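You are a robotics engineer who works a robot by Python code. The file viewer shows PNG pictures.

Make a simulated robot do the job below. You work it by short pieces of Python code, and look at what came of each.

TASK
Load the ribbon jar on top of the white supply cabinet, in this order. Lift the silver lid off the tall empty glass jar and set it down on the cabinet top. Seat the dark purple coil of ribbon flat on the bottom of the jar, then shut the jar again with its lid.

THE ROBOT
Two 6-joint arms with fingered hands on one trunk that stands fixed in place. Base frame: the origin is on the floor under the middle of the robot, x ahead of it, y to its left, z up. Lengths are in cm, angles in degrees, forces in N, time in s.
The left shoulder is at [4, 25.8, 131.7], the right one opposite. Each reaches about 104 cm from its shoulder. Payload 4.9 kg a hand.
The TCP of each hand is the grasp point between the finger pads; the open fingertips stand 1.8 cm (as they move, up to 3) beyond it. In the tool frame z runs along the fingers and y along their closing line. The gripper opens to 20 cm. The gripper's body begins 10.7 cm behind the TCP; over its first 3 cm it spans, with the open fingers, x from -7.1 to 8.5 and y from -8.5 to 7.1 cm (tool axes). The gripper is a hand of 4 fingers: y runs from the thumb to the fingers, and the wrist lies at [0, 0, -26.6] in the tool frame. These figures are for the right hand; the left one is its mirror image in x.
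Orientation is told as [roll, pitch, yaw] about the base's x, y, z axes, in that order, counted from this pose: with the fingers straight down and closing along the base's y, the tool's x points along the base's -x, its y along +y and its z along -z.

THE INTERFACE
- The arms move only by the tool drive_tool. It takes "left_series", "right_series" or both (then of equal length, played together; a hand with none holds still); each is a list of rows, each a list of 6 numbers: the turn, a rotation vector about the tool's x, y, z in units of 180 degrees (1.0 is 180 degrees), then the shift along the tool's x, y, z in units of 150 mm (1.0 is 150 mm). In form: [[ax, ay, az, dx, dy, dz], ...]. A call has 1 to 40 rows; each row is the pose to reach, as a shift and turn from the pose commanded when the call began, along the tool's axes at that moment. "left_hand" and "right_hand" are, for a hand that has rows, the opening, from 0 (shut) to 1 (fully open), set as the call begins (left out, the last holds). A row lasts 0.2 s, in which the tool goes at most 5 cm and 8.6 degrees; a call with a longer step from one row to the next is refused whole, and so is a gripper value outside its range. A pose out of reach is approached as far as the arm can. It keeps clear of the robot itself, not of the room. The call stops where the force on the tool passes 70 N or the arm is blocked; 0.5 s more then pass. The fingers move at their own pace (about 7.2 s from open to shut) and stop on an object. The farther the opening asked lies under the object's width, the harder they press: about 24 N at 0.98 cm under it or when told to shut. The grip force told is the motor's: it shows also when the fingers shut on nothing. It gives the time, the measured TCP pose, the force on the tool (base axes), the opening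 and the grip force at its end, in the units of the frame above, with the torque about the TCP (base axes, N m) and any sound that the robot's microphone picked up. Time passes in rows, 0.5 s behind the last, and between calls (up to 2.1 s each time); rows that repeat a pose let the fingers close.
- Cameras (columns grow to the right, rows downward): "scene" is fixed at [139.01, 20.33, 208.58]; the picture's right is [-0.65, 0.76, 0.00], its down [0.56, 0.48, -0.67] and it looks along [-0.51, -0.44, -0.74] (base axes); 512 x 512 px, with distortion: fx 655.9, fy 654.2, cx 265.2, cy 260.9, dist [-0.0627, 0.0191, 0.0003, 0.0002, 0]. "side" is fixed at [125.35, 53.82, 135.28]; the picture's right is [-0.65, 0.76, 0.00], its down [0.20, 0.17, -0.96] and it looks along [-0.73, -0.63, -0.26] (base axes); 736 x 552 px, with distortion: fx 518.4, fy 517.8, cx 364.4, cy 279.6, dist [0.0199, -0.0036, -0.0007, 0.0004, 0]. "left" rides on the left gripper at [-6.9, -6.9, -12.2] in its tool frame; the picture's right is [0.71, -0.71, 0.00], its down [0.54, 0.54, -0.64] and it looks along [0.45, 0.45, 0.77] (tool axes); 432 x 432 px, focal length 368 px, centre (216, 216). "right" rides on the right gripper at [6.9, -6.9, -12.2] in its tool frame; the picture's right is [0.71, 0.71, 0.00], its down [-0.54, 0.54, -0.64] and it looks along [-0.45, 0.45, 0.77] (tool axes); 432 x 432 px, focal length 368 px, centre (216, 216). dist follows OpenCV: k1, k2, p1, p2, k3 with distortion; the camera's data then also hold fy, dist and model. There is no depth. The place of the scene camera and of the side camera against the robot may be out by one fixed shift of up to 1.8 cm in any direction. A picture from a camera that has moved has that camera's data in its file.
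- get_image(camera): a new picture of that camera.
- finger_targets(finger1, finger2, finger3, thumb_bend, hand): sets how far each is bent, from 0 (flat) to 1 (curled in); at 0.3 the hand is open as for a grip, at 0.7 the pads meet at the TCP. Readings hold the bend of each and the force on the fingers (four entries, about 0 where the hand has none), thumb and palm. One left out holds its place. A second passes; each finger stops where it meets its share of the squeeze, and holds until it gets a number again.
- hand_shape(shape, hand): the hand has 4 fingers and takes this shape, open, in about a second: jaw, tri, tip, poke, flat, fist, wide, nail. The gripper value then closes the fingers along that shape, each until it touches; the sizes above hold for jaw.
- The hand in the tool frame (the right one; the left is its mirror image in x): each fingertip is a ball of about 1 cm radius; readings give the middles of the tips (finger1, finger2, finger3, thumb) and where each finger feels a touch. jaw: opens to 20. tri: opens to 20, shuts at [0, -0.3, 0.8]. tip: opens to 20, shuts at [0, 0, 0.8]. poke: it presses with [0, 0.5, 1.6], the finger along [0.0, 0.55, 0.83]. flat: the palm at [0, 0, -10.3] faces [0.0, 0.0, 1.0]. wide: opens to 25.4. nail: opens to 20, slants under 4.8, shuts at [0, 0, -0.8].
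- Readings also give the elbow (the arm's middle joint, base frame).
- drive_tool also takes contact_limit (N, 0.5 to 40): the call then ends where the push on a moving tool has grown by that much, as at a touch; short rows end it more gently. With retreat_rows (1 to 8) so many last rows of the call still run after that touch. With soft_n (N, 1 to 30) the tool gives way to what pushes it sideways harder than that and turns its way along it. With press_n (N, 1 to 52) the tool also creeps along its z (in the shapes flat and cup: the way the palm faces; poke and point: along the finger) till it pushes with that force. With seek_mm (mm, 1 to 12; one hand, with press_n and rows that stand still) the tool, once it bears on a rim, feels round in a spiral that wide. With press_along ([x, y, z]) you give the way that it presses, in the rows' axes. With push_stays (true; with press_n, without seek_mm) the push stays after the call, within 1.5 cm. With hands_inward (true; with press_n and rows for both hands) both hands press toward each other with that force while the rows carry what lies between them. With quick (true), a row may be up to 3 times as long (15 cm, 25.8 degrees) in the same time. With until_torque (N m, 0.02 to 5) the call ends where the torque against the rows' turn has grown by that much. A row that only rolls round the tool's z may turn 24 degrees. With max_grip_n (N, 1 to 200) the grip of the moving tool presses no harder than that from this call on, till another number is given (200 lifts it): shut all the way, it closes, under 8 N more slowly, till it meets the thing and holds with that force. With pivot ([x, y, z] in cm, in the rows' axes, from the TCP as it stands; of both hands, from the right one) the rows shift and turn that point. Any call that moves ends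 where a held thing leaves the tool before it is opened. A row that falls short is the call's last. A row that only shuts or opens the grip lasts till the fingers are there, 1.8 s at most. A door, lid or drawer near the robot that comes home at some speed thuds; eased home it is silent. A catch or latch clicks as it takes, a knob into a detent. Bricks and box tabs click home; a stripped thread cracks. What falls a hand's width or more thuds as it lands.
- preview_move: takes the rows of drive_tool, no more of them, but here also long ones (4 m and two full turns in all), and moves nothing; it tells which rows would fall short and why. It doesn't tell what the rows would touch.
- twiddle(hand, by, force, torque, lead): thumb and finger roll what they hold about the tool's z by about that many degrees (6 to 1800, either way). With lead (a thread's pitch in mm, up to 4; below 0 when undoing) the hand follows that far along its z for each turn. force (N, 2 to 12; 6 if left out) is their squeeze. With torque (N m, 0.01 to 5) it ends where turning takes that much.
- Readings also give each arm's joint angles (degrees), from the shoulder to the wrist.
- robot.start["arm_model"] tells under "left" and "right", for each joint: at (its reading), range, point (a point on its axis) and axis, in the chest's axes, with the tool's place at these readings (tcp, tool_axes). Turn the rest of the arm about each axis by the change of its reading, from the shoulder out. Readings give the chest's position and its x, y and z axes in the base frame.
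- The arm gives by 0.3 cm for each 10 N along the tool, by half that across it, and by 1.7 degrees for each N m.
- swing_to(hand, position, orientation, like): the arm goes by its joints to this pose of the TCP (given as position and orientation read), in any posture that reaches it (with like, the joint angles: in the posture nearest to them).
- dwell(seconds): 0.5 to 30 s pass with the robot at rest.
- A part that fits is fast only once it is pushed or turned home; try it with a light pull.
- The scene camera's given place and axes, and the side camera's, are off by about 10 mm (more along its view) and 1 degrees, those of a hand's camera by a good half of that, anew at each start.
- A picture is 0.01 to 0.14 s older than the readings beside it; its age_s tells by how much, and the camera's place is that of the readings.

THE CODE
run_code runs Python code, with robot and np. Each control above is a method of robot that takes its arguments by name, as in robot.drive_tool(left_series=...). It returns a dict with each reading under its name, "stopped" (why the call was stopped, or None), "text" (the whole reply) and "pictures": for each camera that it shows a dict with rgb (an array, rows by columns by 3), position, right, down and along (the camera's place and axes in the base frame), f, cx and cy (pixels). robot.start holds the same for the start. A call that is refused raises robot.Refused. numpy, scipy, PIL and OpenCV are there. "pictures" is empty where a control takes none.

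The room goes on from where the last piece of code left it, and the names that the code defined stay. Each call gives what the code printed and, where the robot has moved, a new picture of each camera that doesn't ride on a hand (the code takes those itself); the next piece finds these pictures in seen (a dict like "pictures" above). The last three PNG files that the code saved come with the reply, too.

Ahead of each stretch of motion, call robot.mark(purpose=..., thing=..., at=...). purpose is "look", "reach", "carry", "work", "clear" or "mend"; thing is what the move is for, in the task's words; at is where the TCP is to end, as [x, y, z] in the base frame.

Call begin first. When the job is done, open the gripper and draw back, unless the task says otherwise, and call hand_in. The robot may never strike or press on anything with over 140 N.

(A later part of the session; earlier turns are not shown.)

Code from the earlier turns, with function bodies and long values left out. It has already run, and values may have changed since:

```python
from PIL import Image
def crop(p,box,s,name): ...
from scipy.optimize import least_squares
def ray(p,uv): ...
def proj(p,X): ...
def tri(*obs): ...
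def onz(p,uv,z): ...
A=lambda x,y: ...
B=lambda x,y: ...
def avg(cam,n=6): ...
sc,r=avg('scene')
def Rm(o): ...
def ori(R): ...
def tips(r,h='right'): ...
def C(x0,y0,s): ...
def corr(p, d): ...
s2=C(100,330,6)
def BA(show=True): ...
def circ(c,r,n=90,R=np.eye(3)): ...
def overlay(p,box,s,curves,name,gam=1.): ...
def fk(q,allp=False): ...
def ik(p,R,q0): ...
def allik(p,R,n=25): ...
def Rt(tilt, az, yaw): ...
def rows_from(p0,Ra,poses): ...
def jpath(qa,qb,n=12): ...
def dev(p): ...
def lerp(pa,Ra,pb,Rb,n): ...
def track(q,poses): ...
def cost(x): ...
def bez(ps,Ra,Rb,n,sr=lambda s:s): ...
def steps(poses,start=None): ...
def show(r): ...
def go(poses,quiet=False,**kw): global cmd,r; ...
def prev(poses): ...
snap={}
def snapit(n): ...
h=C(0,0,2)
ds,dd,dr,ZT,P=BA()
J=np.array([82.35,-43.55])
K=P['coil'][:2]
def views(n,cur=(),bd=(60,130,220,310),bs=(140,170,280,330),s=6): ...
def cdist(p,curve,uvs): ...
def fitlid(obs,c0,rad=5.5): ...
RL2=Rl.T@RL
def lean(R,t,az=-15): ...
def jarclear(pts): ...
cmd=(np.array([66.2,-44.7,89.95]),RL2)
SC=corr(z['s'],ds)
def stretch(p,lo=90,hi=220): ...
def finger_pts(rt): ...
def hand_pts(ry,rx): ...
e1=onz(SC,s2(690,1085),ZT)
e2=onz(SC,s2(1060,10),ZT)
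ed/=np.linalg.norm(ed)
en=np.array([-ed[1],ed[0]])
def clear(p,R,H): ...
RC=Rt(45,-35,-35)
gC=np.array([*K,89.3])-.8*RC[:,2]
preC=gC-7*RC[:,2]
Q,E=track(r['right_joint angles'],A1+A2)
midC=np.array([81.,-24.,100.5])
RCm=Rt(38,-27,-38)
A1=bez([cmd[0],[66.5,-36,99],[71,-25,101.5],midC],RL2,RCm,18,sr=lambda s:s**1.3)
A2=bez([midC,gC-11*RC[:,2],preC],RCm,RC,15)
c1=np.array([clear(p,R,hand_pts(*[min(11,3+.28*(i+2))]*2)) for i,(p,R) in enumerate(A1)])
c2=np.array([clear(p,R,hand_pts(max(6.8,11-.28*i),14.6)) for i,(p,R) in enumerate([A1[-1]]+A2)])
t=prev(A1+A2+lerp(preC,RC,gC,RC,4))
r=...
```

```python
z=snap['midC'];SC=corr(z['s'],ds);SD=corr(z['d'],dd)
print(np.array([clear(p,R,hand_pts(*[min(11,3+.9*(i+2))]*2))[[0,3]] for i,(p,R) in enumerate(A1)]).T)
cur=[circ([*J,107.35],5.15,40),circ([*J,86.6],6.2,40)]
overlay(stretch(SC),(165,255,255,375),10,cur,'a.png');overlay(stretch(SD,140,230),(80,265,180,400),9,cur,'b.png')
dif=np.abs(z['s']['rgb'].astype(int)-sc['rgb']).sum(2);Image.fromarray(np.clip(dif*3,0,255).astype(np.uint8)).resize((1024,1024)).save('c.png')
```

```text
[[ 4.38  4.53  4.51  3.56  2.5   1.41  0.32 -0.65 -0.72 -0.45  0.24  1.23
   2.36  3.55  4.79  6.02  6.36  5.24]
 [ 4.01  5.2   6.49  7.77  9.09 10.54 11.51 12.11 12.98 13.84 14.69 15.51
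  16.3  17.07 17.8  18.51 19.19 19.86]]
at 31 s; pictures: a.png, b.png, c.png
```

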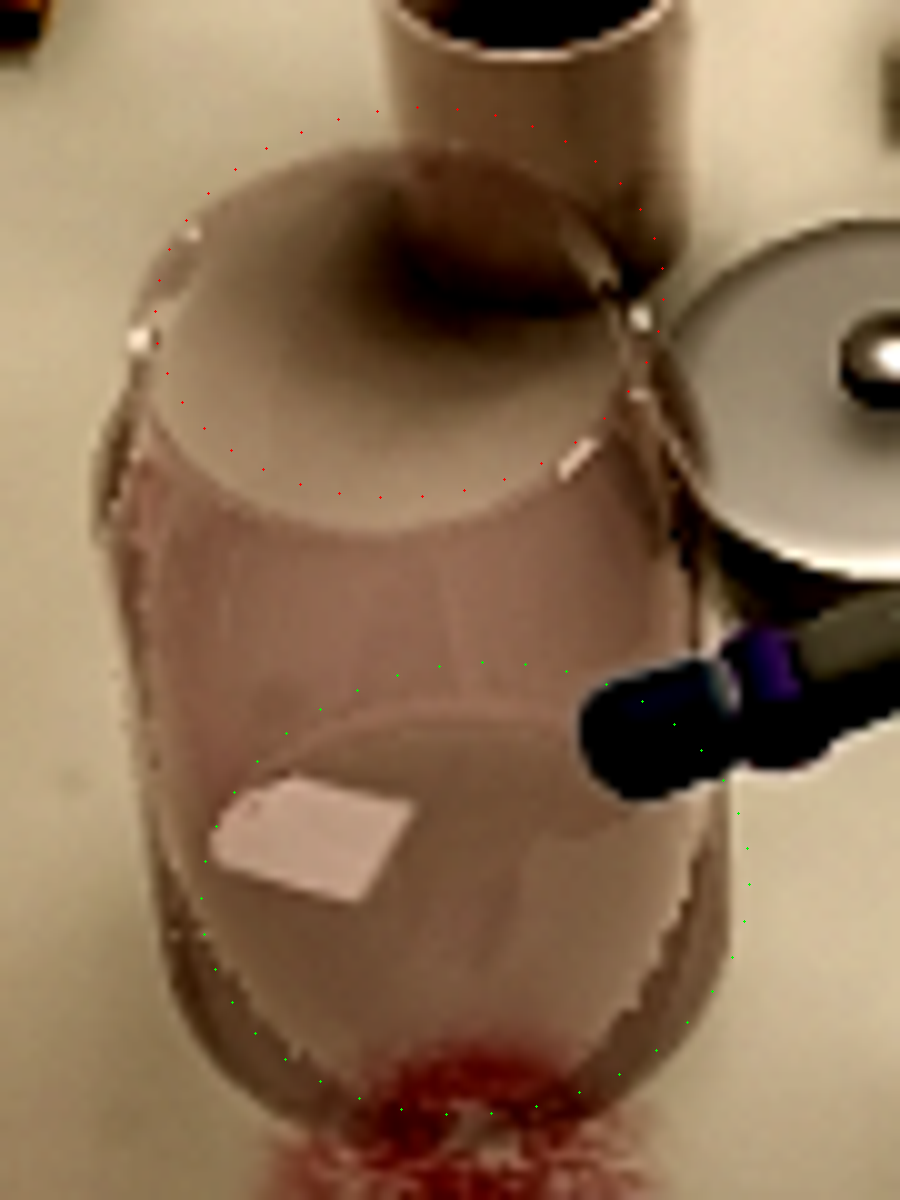

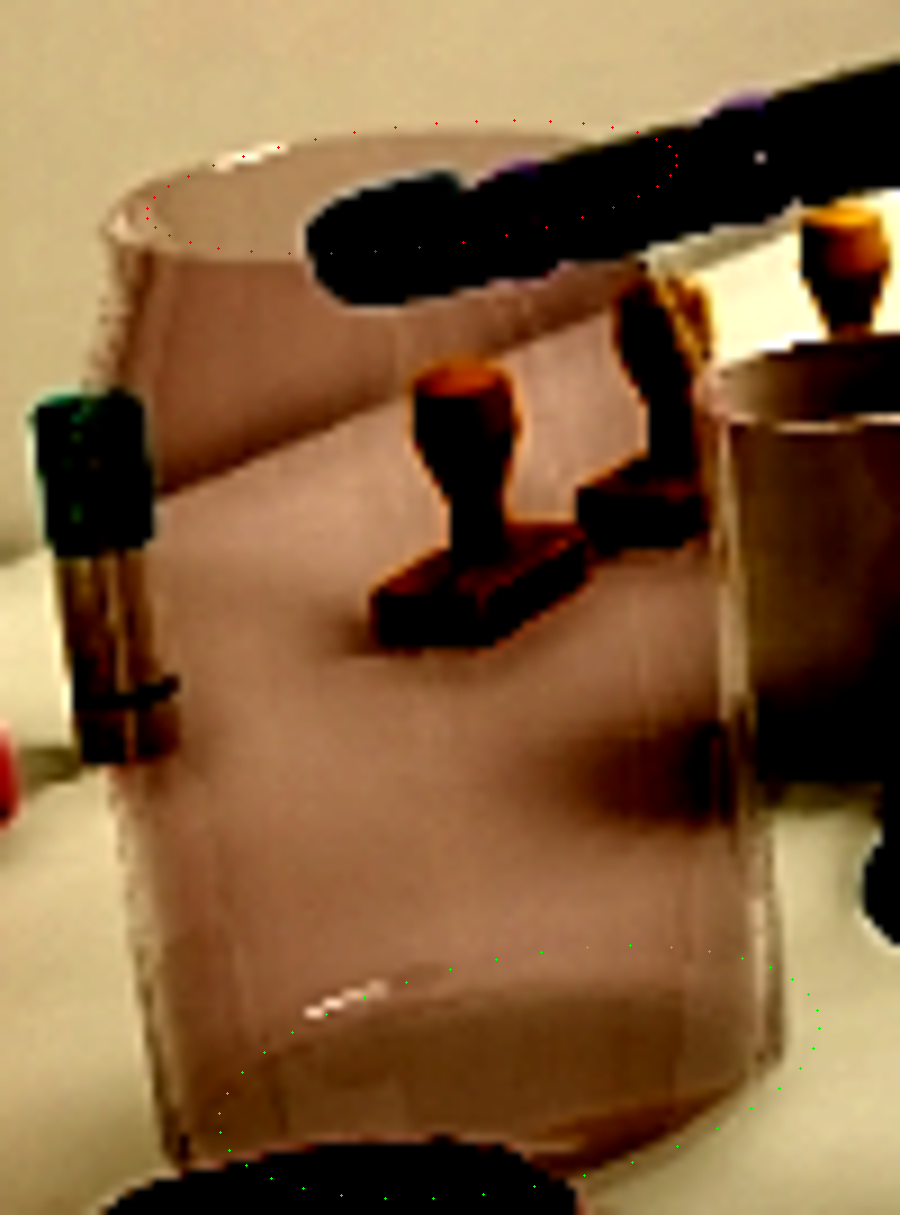

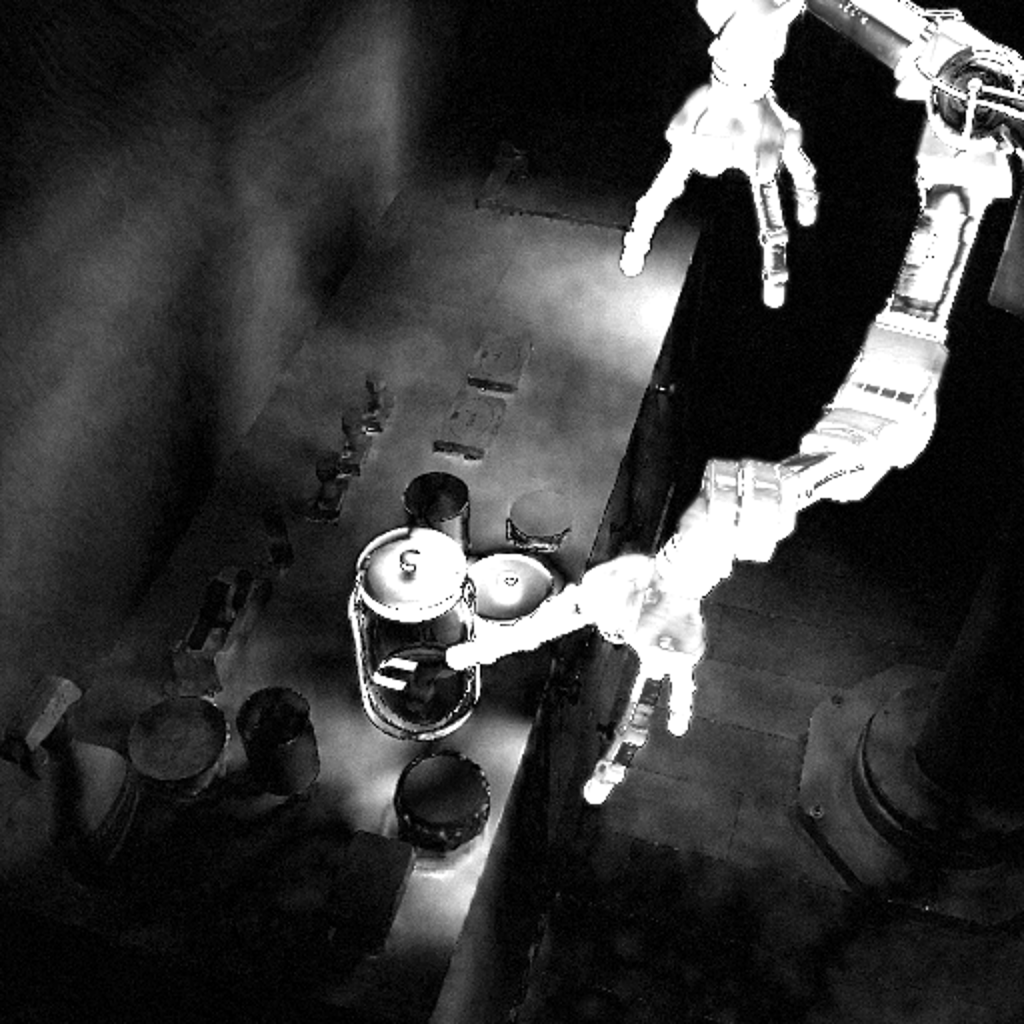

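```python
s6=C(165,255,10);d6=C(80,265,9)
def fitrim(obs,c0):
    f=lambda x:np.concatenate([w*cdist(p,circ(x[:3],rad,200),uv) for p,rad,uv,w in obs]+[[(x[2]-107.38)*10]])
    o=least_squares(f,c0);print(o.x,np.sqrt(np.mean(o.fun**2)));return o.x
xr=fitrim([(SC,5.17,[s6(400,145),s6(260,180),s6(135,345),s6(645,330),s6(560,195)],1),(SC,4.95,[s6(385,530),s6(230,490),s6(520,503)],1),
(SD,5.17,[d6(106,228),d6(440,131),d6(320,142)],1),(SD,5.0,[d6(250,264)],1)],[*J,107.35])
J0=J.copy();J=xr[:2];print('shift',J-J0,'gap',np.linalg.norm(J-K),np.degrees(np.arctan2(*(K-J))))
cur=[circ([*J,107.38],5.17,40),circ([*J,86.6],6.2,40),circ([*J,103],6.25,60),circ([*J,95],6.25,60)]
overlay(stretch(SC),(165,255,255,375),8,cur,'a.png');overlay(stretch(SD,140,230),(80,265,180,400),7,cur,'b.png');overlay(corr(z['h'],dr),(0,0,216,216),4,cur,'c.png')
for ph,th in ((30,42),(35,45),(37,47)):
    R=Rt(th,-ph,-ph);p=np.array([*K,89.3])-.8*R[:,2]
    print(ph,th,clear(p,R,hand_pts(6.6,14.6)))
print(np.array([clear(p,R,hand_pts(max(6.6,11-.28*max(0,i-1)),14.6))[0] for i,(p,R) in enumerate([A1[-1]]+A2)]))
print(np.array([clear(p,R,hand_pts(11,14.6))[0] for i,(p,R) in enumerate([A1[-1]]+A2)]))
```

```text
[ 83.39 -43.06 107.39] 0.29706617470973956
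shift [1.04 0.49] gap 14.854769025706496 37.97821315986264
30 42 [-0.3   2.05  0.45 21.86 11.52  8.01]
35 45 [-0.1   2.05  0.45 23.09 12.36  7.91]
37 47 [-0.    2.05  0.45 23.19 12.7   8.08]
[5.49 4.81 4.25 3.73 3.26 2.84 2.46 2.14 1.87 1.65 1.48 1.36 1.29 1.26
 1.26 1.31]
[ 5.49  4.81  4.17  3.54  2.95  2.38  1.84  1.32  0.83  0.37 -0.06 -0.47
 -0.85 -1.2  -1.2  -1.2 ]
at 31 s; pictures: a.png, b.png, c.png
```

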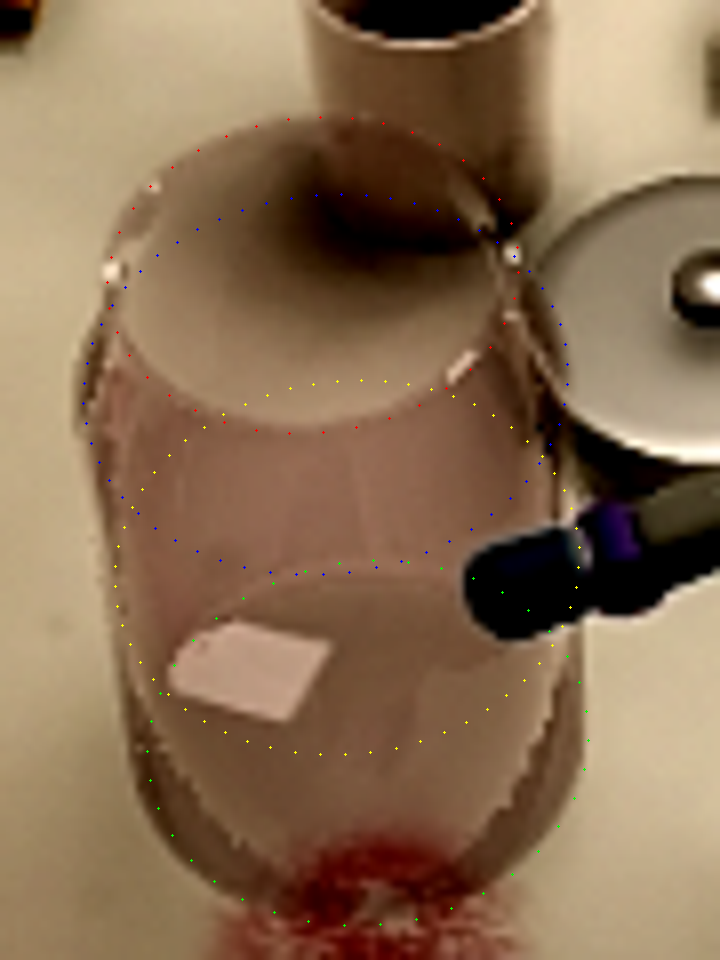

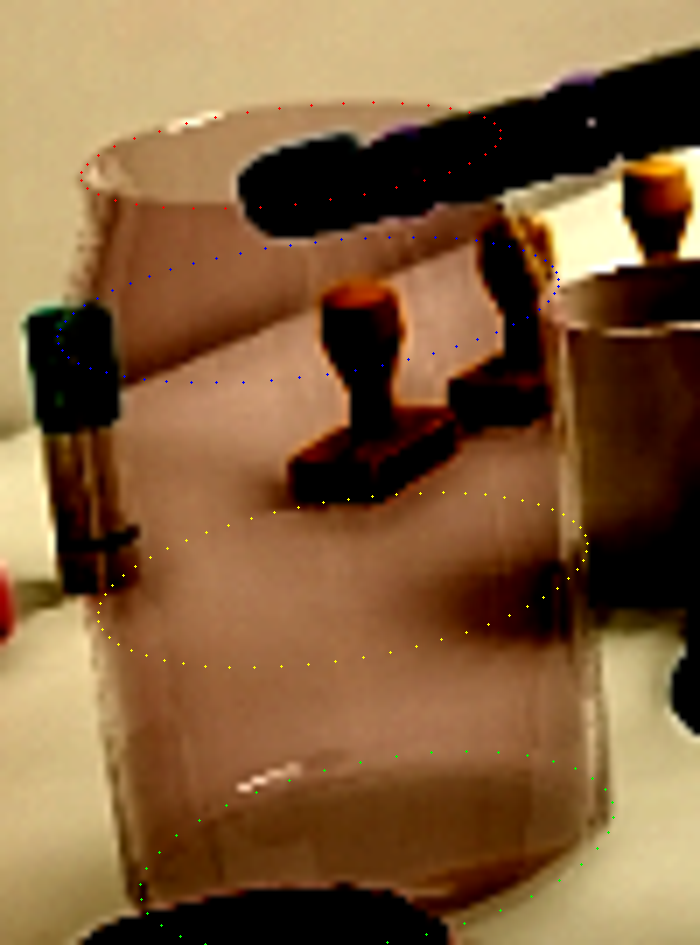

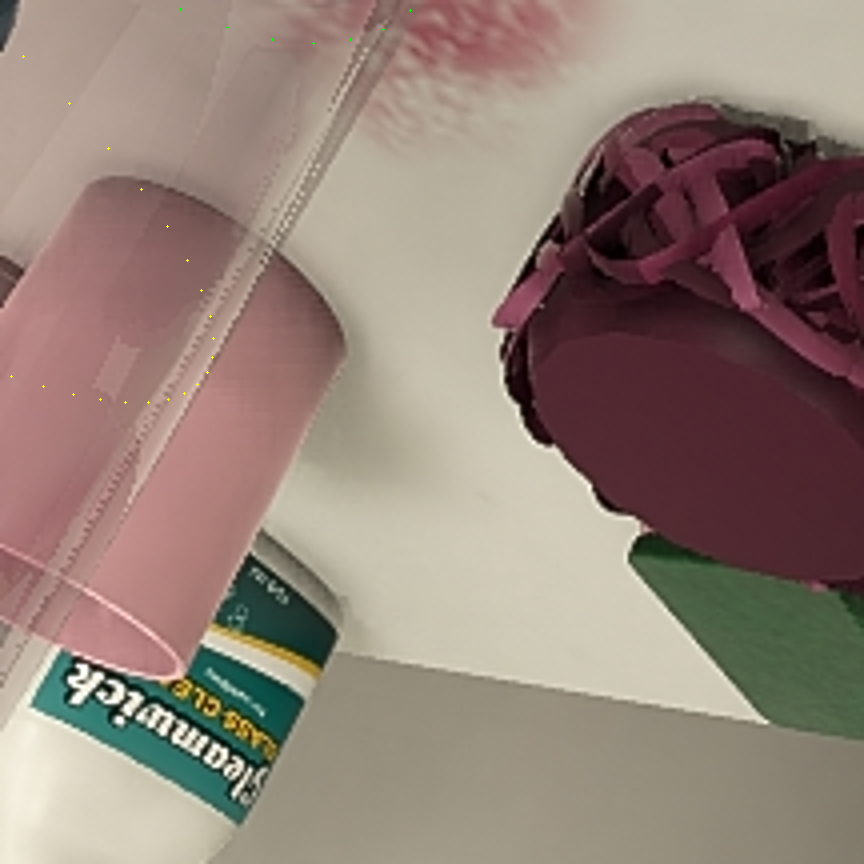

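```python
RC=Rt(47,-37,-37);gC=np.array([*K,89.3])-.8*RC[:,2];print(ik(gC,RC,[56,-3,0,33,-7,-67,-32]))
preC=gC-5.5*RC[:,2]+.45*RC[:,1]
A2=bez([midC,midC*.7+.3*(gC-10*RC[:,2]+RC[:,1]),gC-10*RC[:,2]+RC[:,1],preC],RCm,RC,19)
c2=np.array([clear(p,R,hand_pts(max(6.3,11-.26*max(0,i-1)),14.2)) for i,(p,R) in enumerate([A1[-1]]+A2)]);print(c2[:,0],c2.min(0))
t=prev(A2+lerp(preC,RC,gC,RC,4));print(t)
if t.startswith('every') and c2.min()>.9:
    go(A2,right_hand=0.53)
    H=hand_pts(6.3,14.2);Hw=np.array(r['right_position'])+H[:,:3]@Rm(r['right_orientation']).T
    z=views('preC',[circ([*K,90.7],3.9),Hw,circ([*J,95],6.25)],bd=(40,260,250,460),bs=(160,270,330,450),s=5)
```

```text
(array([ 58.43,  -5.04,   0.  ,  25.98, -23.88, -61.32, -17.05]), np.float64(2.9875170003799937e-14))
[5.49 5.23 5.01 4.79 4.55 4.31 4.07 3.84 3.61 3.4  3.2  3.01 2.85 2.71
 2.59 2.49 2.41 2.34 2.27 2.15] [ 2.15  5.8   1.96 19.86 12.42 12.64]
every row is in reach
right fingertips at the last pose, as now bent (base frame): [[83.8, -24.8, 80.2], [99.2, -22.7, 89.4], [99.2, -36.5, 100.8], [85.9, -40.2, 89.4]]
stopped: None
t: 35.3
right_position: [89.07, -28.33, 93.69]
right_orientation: [0.0, -46.9, -37.0]
right_force: [-0.6, 0.7, 0.0]
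right_torque: [0.02, -0.02, -0.01]
right_opening: 10.63
right_grasp_force: 0.0
right_shape: tip
right_bend: [0.0, 0.49, 0.0, 0.49]
right_finger forces: [0.0, 0.1, 0.0, 0.0, 0.0, 0.0]
right_fingertips: [[14.56, 0.01, -1.29], [0.05, 6.32, 0.79], [-14.47, -0.02, -1.18], [0.05, -6.34, 0.78]]
right_joint angles: [48.5, -8.0, 0.0, 49.1, -17.4, -75.0, -21.1]
right_elbow: [33.77, -21.0, 109.64]
right joints allow a turn about the tool's z of: [190.0, -150.0]
err [-0.05 -0.11  0.09] [ 0.06  0.08 -0.  ]
at 35 s; pictures: scene, side, a.png, b.png, c.png
```

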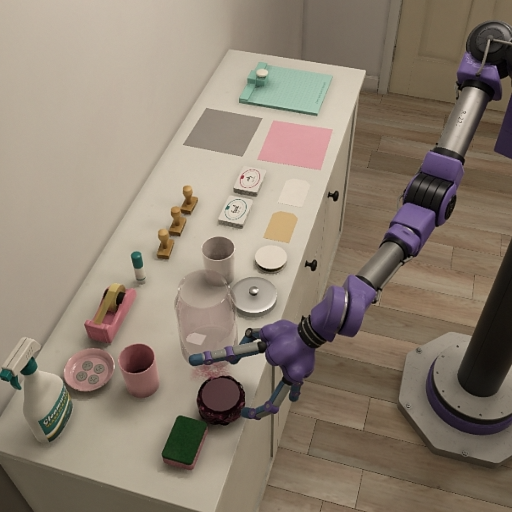

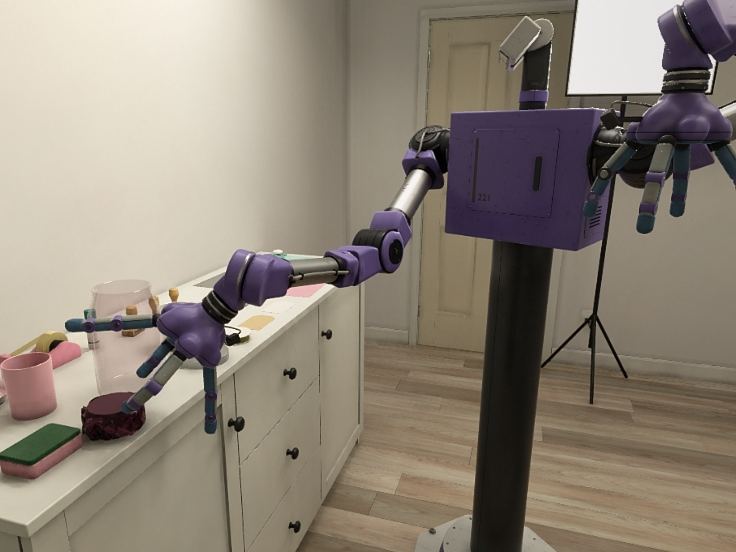

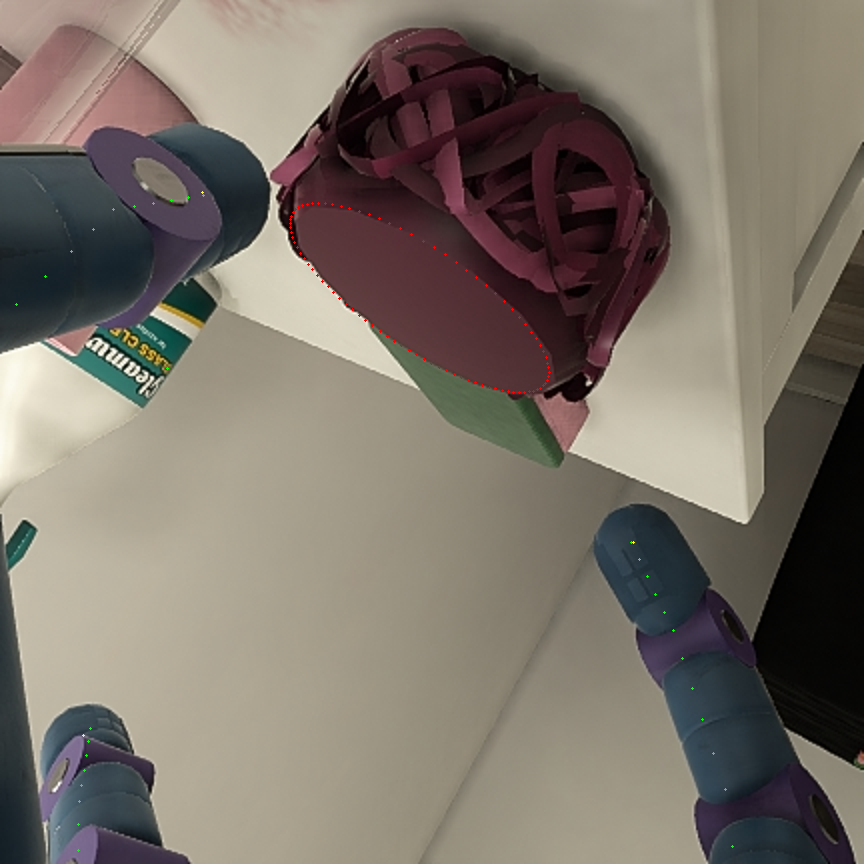

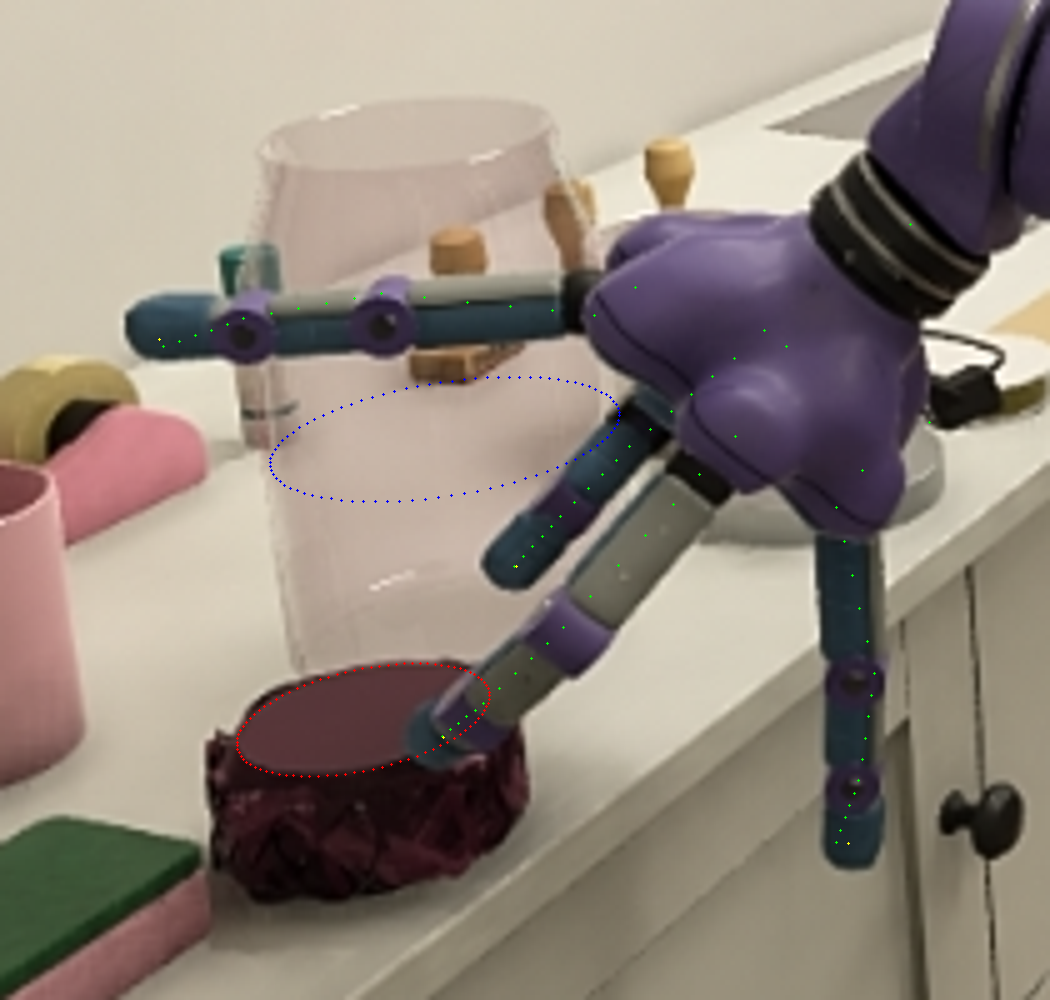

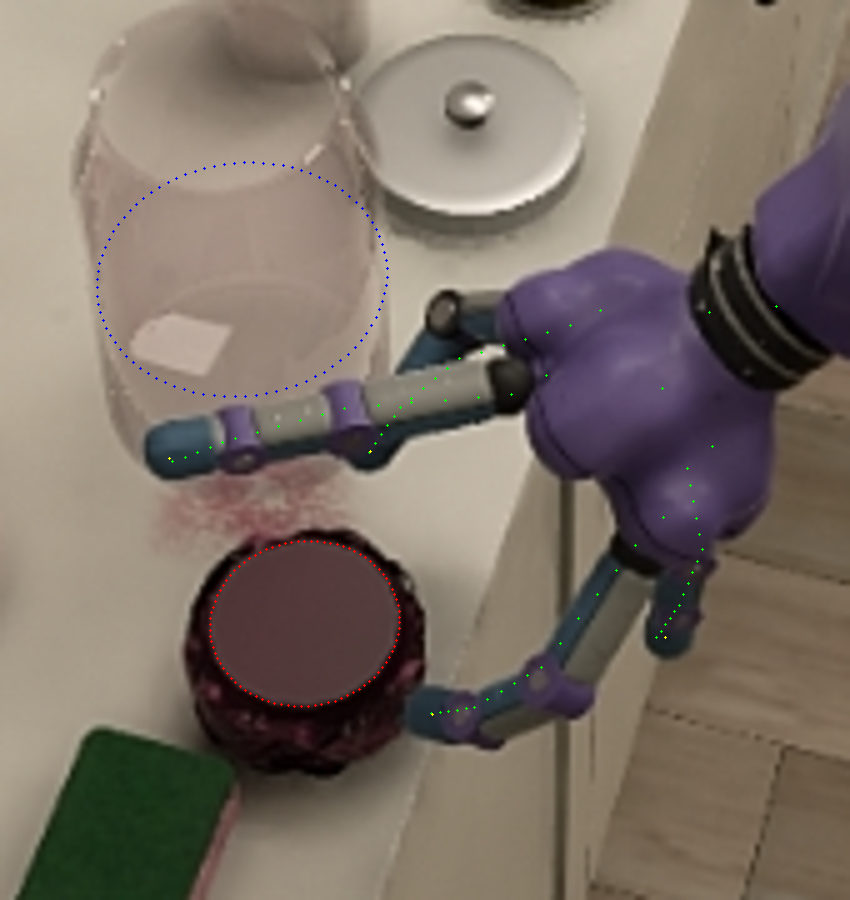

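```python
z=snap['preC'];SC=corr(z['s'],ds);HC=corr(z['h'],dr);s7=C(160,270,5)
def ontool(p,uv,xt,rr):
    o,v=ray(p,uv);R=Rm(rr['right_orientation']);o=R.T@(o-rr['right_position']);v=R.T@v
    return o+v*(xt-o[0])/v[0]
print('thumb knuckle',ontool(SC,s7(441,313),-1.3,r),'f2 knuckle',ontool(SC,s7(538,680),-1.15,r),'f2 distal',ontool(SC,s7(461,720),-1.1,r))
print('thumb distal',ontool(HC,h(160,182),1.1,r),'f2 distal',ontool(HC,h(733,626),1.1,r),'f2 knuckle',ontool(HC,h(824,818),1.15,r))
print(clear(gC,RC,hand_pts(6.3,14.5)))
print('jar axis in tool frame at grasp', [RC.T@(np.array([*J,zz])-gC) for zz in (89.3,93,97)])
```

```text
thumb knuckle [-1.3  -8.87 -5.59] f2 knuckle [-1.15  8.63 -5.48] f2 distal [-1.1   8.11 -1.4 ]
thumb distal [ 1.1  -6.97 -1.86] f2 distal [ 1.1   8.01 -1.38] f2 knuckle [ 1.15  8.89 -5.4 ]
[ 0.24  2.05  0.15 23.35 12.7   8.03]
jar axis in tool frame at grasp [array([  0.17, -14.85,   0.61]), array([ -2.53, -14.85,  -1.91]), array([ -5.46, -14.85,  -4.64])]
at 35 s; pictures: none, as the robot has not moved
```

```python
RC=Rt(49,-39,-39);gC=np.array([*K,89.3])-.8*RC[:,2]+.35*RC[:,1]+[0.05,0,0]
po=bez([cmd[0],gC-2.5*RC[:,2]+.25*RC[:,1],gC],cmd[1],RC,10)
print(track(r['right_joint angles'],po)[0][-1],clear(gC,RC,hand_pts(6.1,14.5)));t=prev(po);print(t)
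if t.startswith('every'):
    go(po,right_hand=0.51,contact_limit=3)
    print(tips(r))
    z=views('gC',[circ([*K,90.7],3.9),circ([*J,107.38],5.17)],bd=(40,260,250,460),bs=(160,260,330,450),s=5)
```

```text
[ 61.63  -5.87   0.    18.89 -30.44 -58.99 -10.22] [ 0.87  2.05 -0.43 23.97 13.44  8.45]
every row is in reach
right fingertips at the last pose, as now bent (base frame): [[84.1, -24.1, 79.7], [96.8, -26.3, 89.4], [99.0, -36.2, 101.6], [88.8, -36.1, 89.4]]
stopped: None
t: 37.9
right_position: [92.37, -30.89, 89.9]
right_orientation: [-0.2, -49.0, -39.0]
right_force: [0.0, -0.6, -0.4]
right_torque: [-0.01, 0.01, -0.03]
right_opening: 10.23
right_grasp_force: 0.0
right_shape: tip
right_bend: [0.0, 0.5, 0.0, 0.5]
right_finger forces: [0.0, 0.0, 0.1, 0.0, 0.0, 0.1]
right_fingertips: [[14.56, 0.01, -1.29], [0.03, 6.12, 0.83], [-14.37, 0.08, -1.2], [0.01, -6.05, 0.85]]
right_joint angles: [63.0, -5.8, 0.0, 16.3, -31.5, -58.1, -9.3]
right_elbow: [38.44, -22.03, 117.47]
right joints allow a turn about the tool's z of: [180.0, -160.0]
err [ 0.04 -0.19  0.08] [-0.1   0.08 -0.15]
[[ 84.2  -24.25  79.76]
 [ 96.7  -26.53  89.32]
 [ 99.05 -36.19 101.53]
 [ 89.04 -35.98  89.35]]
at 38 s; pictures: scene, side, a.png, b.png, c.png
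```

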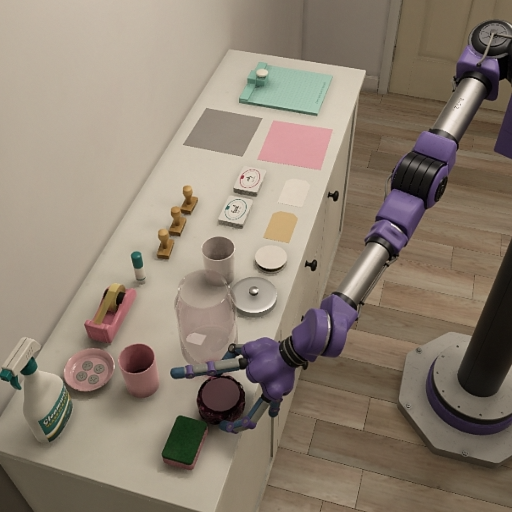

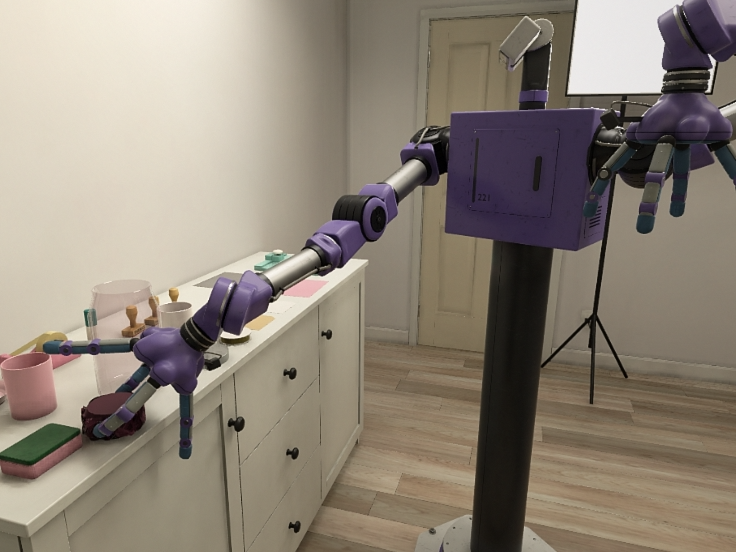

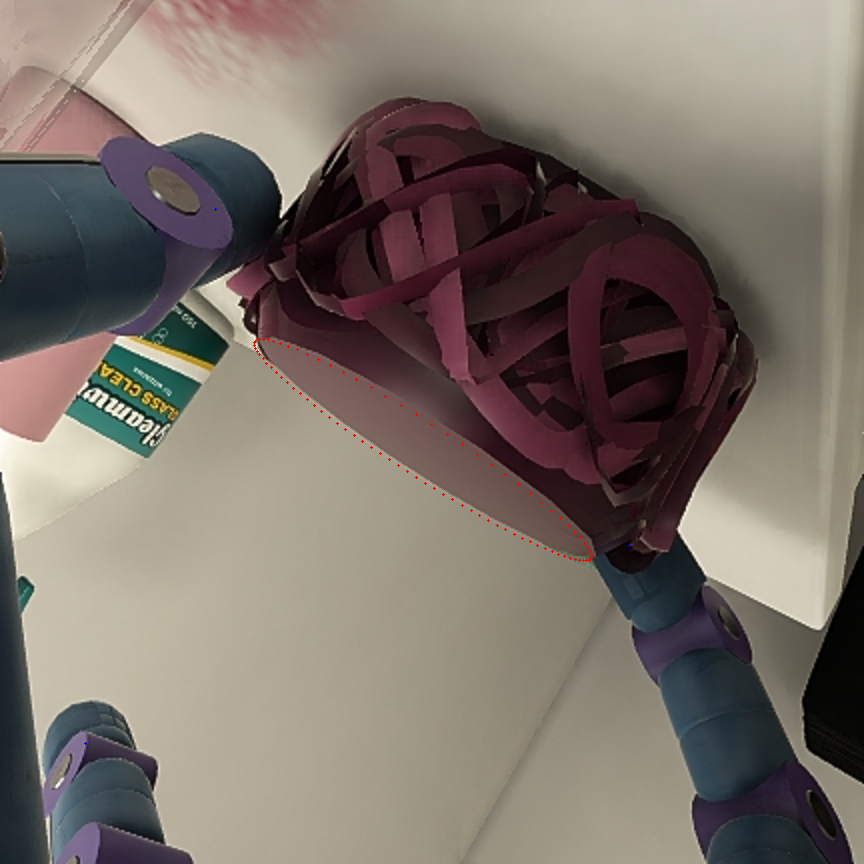

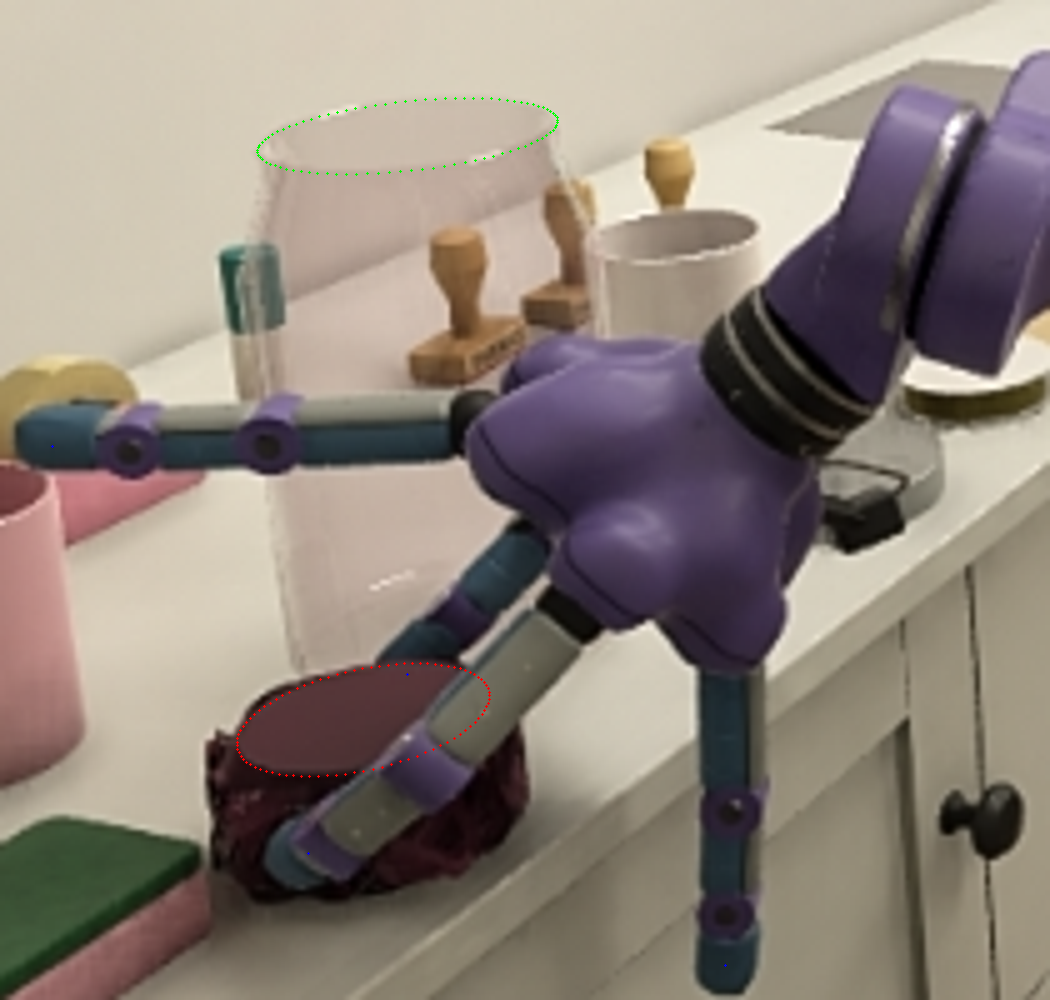

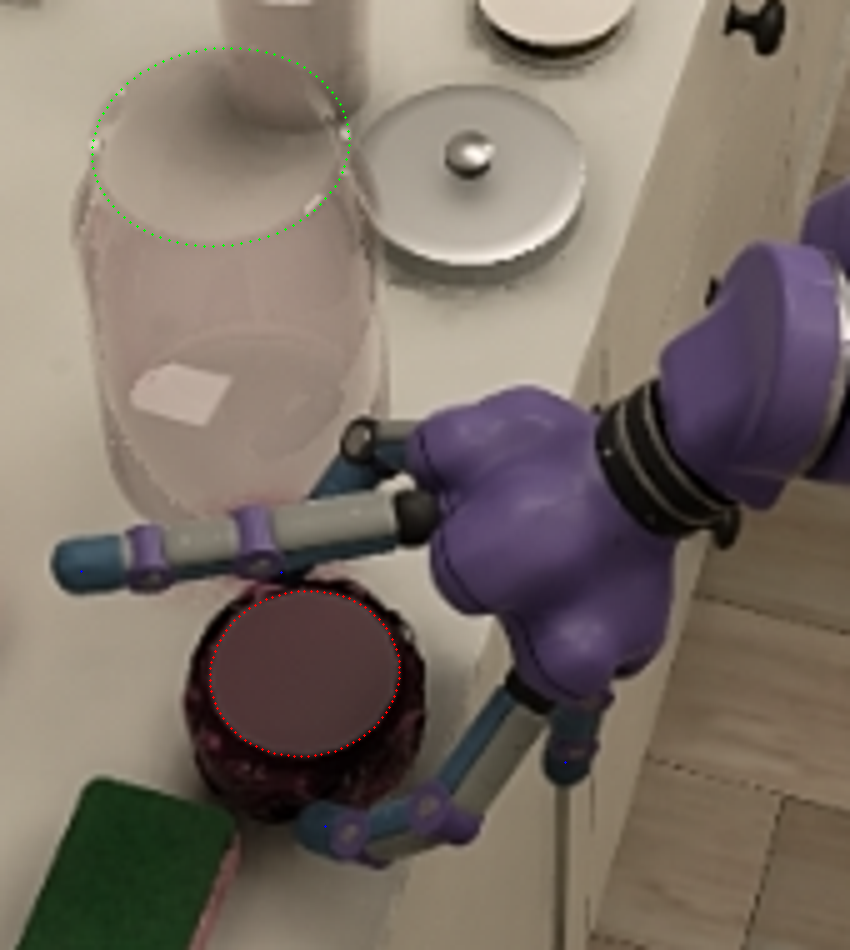

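```python
fw=np.array([np.cos(np.radians(39)),-np.sin(np.radians(39)),0])
g2=cmd[0]-.17*fw-.1*RC[:,1]
go([(g2,RC)]*4,right_hand=0.0,max_grip_n=8)
print(tips(r))
z=views('gC2',[circ([*K,90.7],3.9),circ([*J,107.38],5.17)],bd=(40,260,250,460),bs=(160,260,330,450),s=5)
```

```text
stopped: None
t: 39.2
right_position: [92.08, -30.74, 89.76]
right_orientation: [-0.2, -49.0, -38.8]
right_force: [0.0, -0.1, 0.7]
right_mean force: [-0.41, 0.4, 0.17]
right_torque: [0.02, -0.02, -0.01]
right_opening: 8.43
right_grasp_force: 7.8
right_shape: tip
right_bend: [0.0, 0.53, 0.0, 0.54]
right_finger forces: [0.0, 5.5, 0.1, 0.1, 5.5, 0.0]
right_fingertips: [[14.13, 0.03, -1.03], [0.04, 5.26, 0.78], [-13.9, 0.09, -0.67], [0.04, -5.08, 0.81]]
right_touch: [-, [0.0, 4.54, 0.79], -, [0.05, -4.23, 0.81]]
right_joint angles: [60.3, -5.8, 0.0, 21.4, -29.6, -60.0, -11.0]
right_elbow: [38.23, -21.79, 116.24]
right joints allow a turn about the tool's z of: [180.0, -160.0]
err [-0.05 -0.07 -0.06] [-0.1   0.08  0.05]
[[ 84.27 -24.42  79.77]
 [ 95.82 -27.    89.21]
 [ 98.85 -36.07 100.69]
 [ 89.34 -35.06  89.21]]
at 39 s; pictures: scene, side, a.png, b.png, c.png
```

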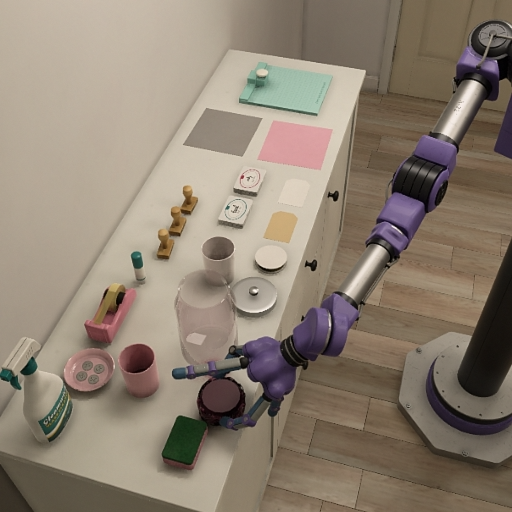

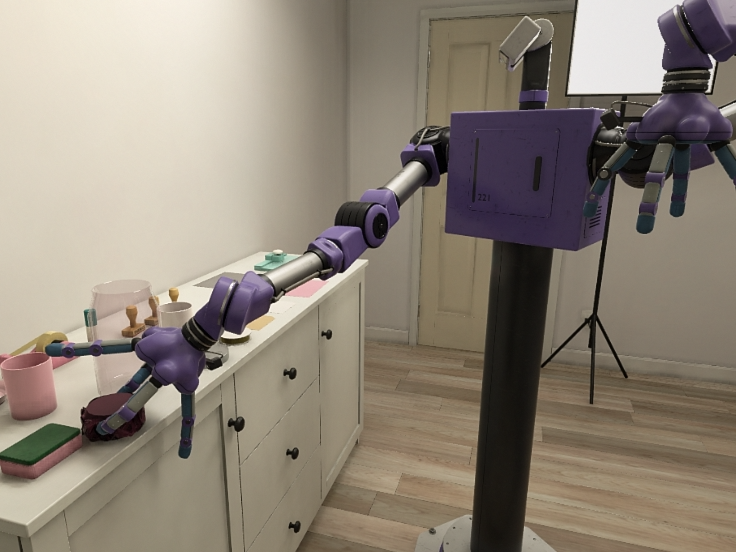

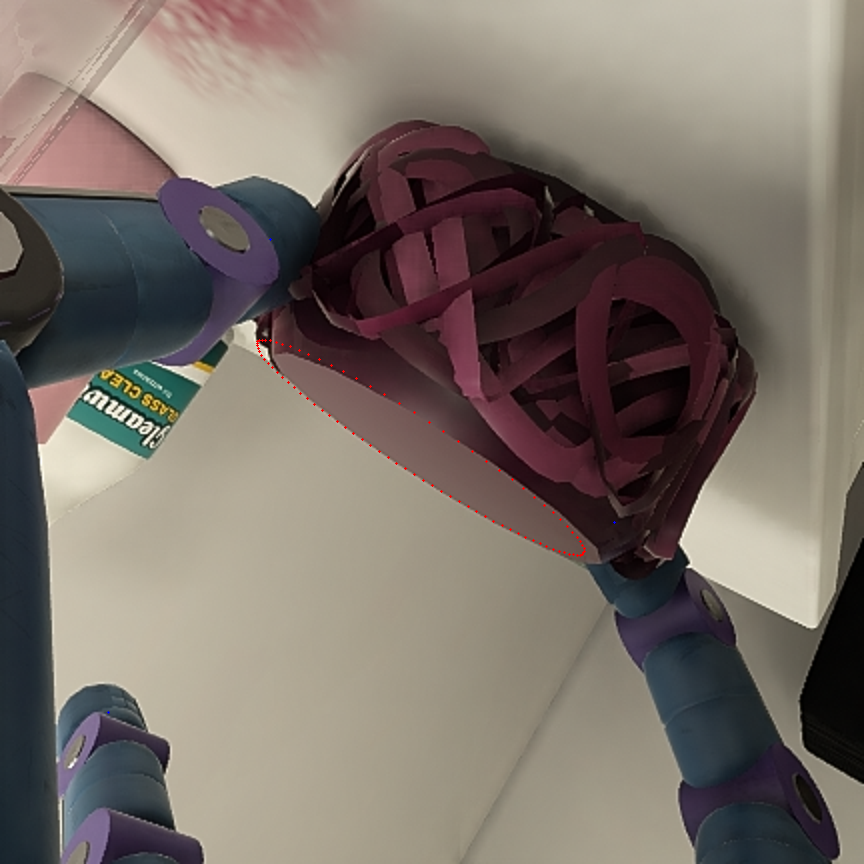

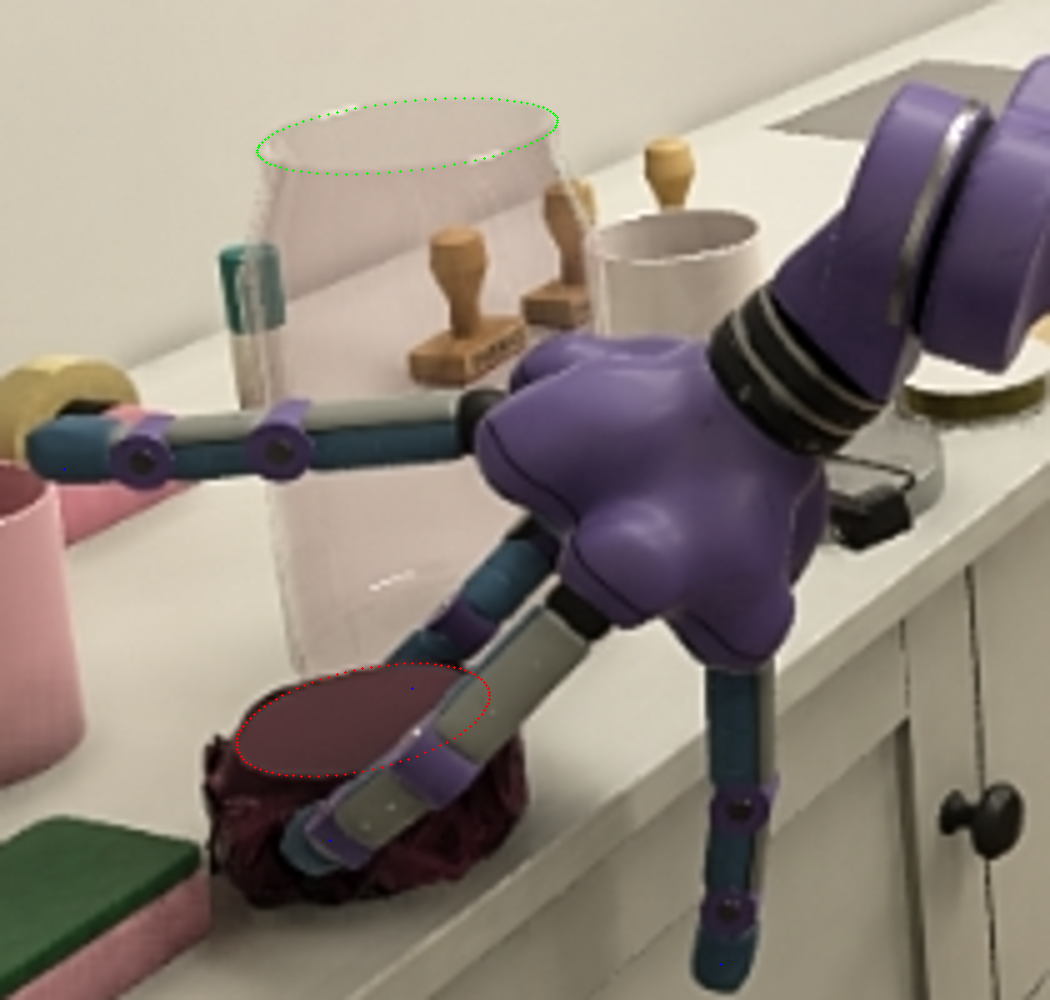

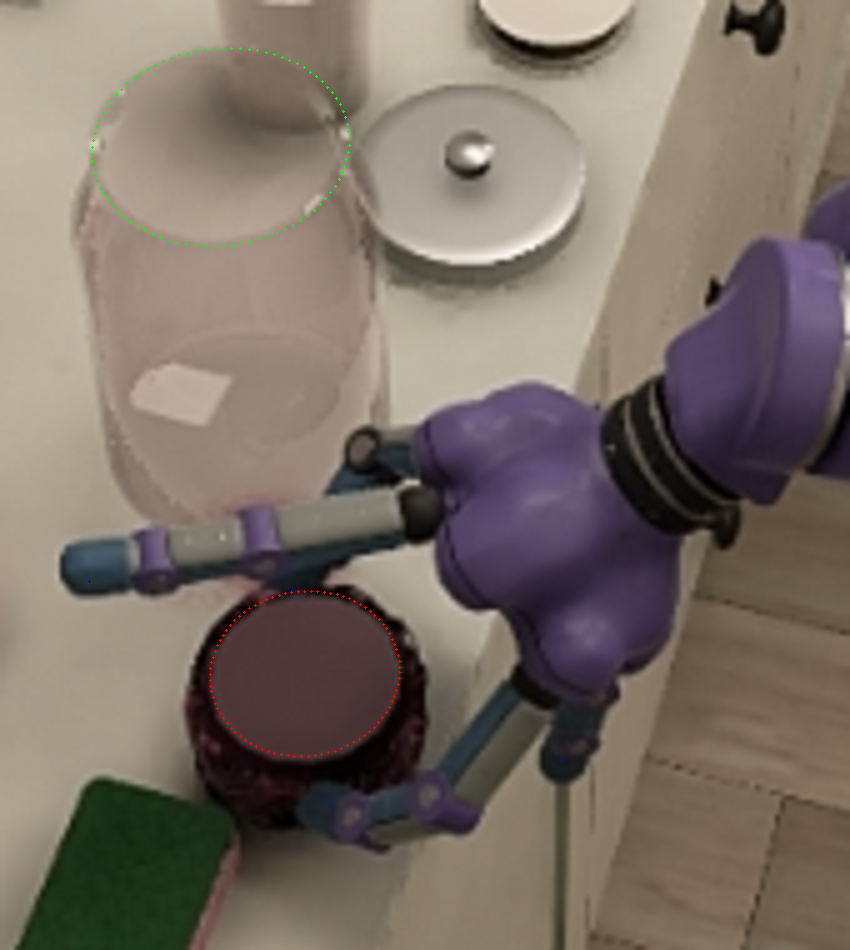

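```python
hov=np.array([J[0],J[1]+.13,111.8])-.8*RC[:,2]
p_=cmd[0]
top=np.array([p_[0],p_[1],hov[2]+1.8])+RC[:,1]*1.0
po=bez([p_,p_+[0,0,1.5],p_+[0,0,8]+RC[:,1]*1.5,top-[0,0,2],top,top+[0,0,1],hov+[0,0,2.],hov+[0,0,1.],hov],RC,RC,26)
coilT=np.concatenate([(circ([92.62,-31.2,zz],4.95,40)-p_)@RC for zz in (ZT,90.7)])
print(np.array([jarclear(p+coilT@R.T) for p,R in po]));c=np.array([clear(p,R,hand_pts(7.2,14))[[0,1,5]] for p,R in po]);print(c.T,steps(po))
t=prev(po);print(t)
```

```text
[3.84 3.96 4.11 4.26 4.39 4.48 4.52 4.48 4.36 4.25 4.41 4.3  3.59 2.88
 2.35 2.25 2.54 2.7  2.73 2.66 2.51 2.3  2.04 1.76 1.46 1.15]
[[ 0.03  0.15  0.29  0.44  0.56  0.65  0.69  1.03  1.57  1.49  1.61  1.91
   2.48  3.13  3.79  4.28  4.59  4.75  4.78  4.38  3.83  3.47  3.24  3.1
   3.09  3.09]
 [ 2.49  2.54  2.61  2.68  2.84  3.82  5.38  7.15  8.93 10.6  12.09 13.36
  14.41 15.23 15.84 16.27 16.54 16.68 16.71 16.64 16.49 16.28 16.02 15.74
  15.44 15.13]
 [ 8.64  9.36 10.43 11.16 11.18 11.4  11.98 12.84 13.87 14.95 16.01 16.97
  17.81 18.52 19.1  19.6  20.03 20.43 20.61 20.21 19.84 19.51 19.22 18.95
  18.7  18.45]] (np.float64(2.1728155507966735), np.float64(0.0))
every row is in reach
right fingertips at the last pose, as now bent (base frame): [[75.1, -36.3, 102.3], [86.7, -38.9, 111.9], [89.6, -48.0, 123.3], [80.2, -46.9, 111.9]]
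at 39 s; pictures: scene, side
```

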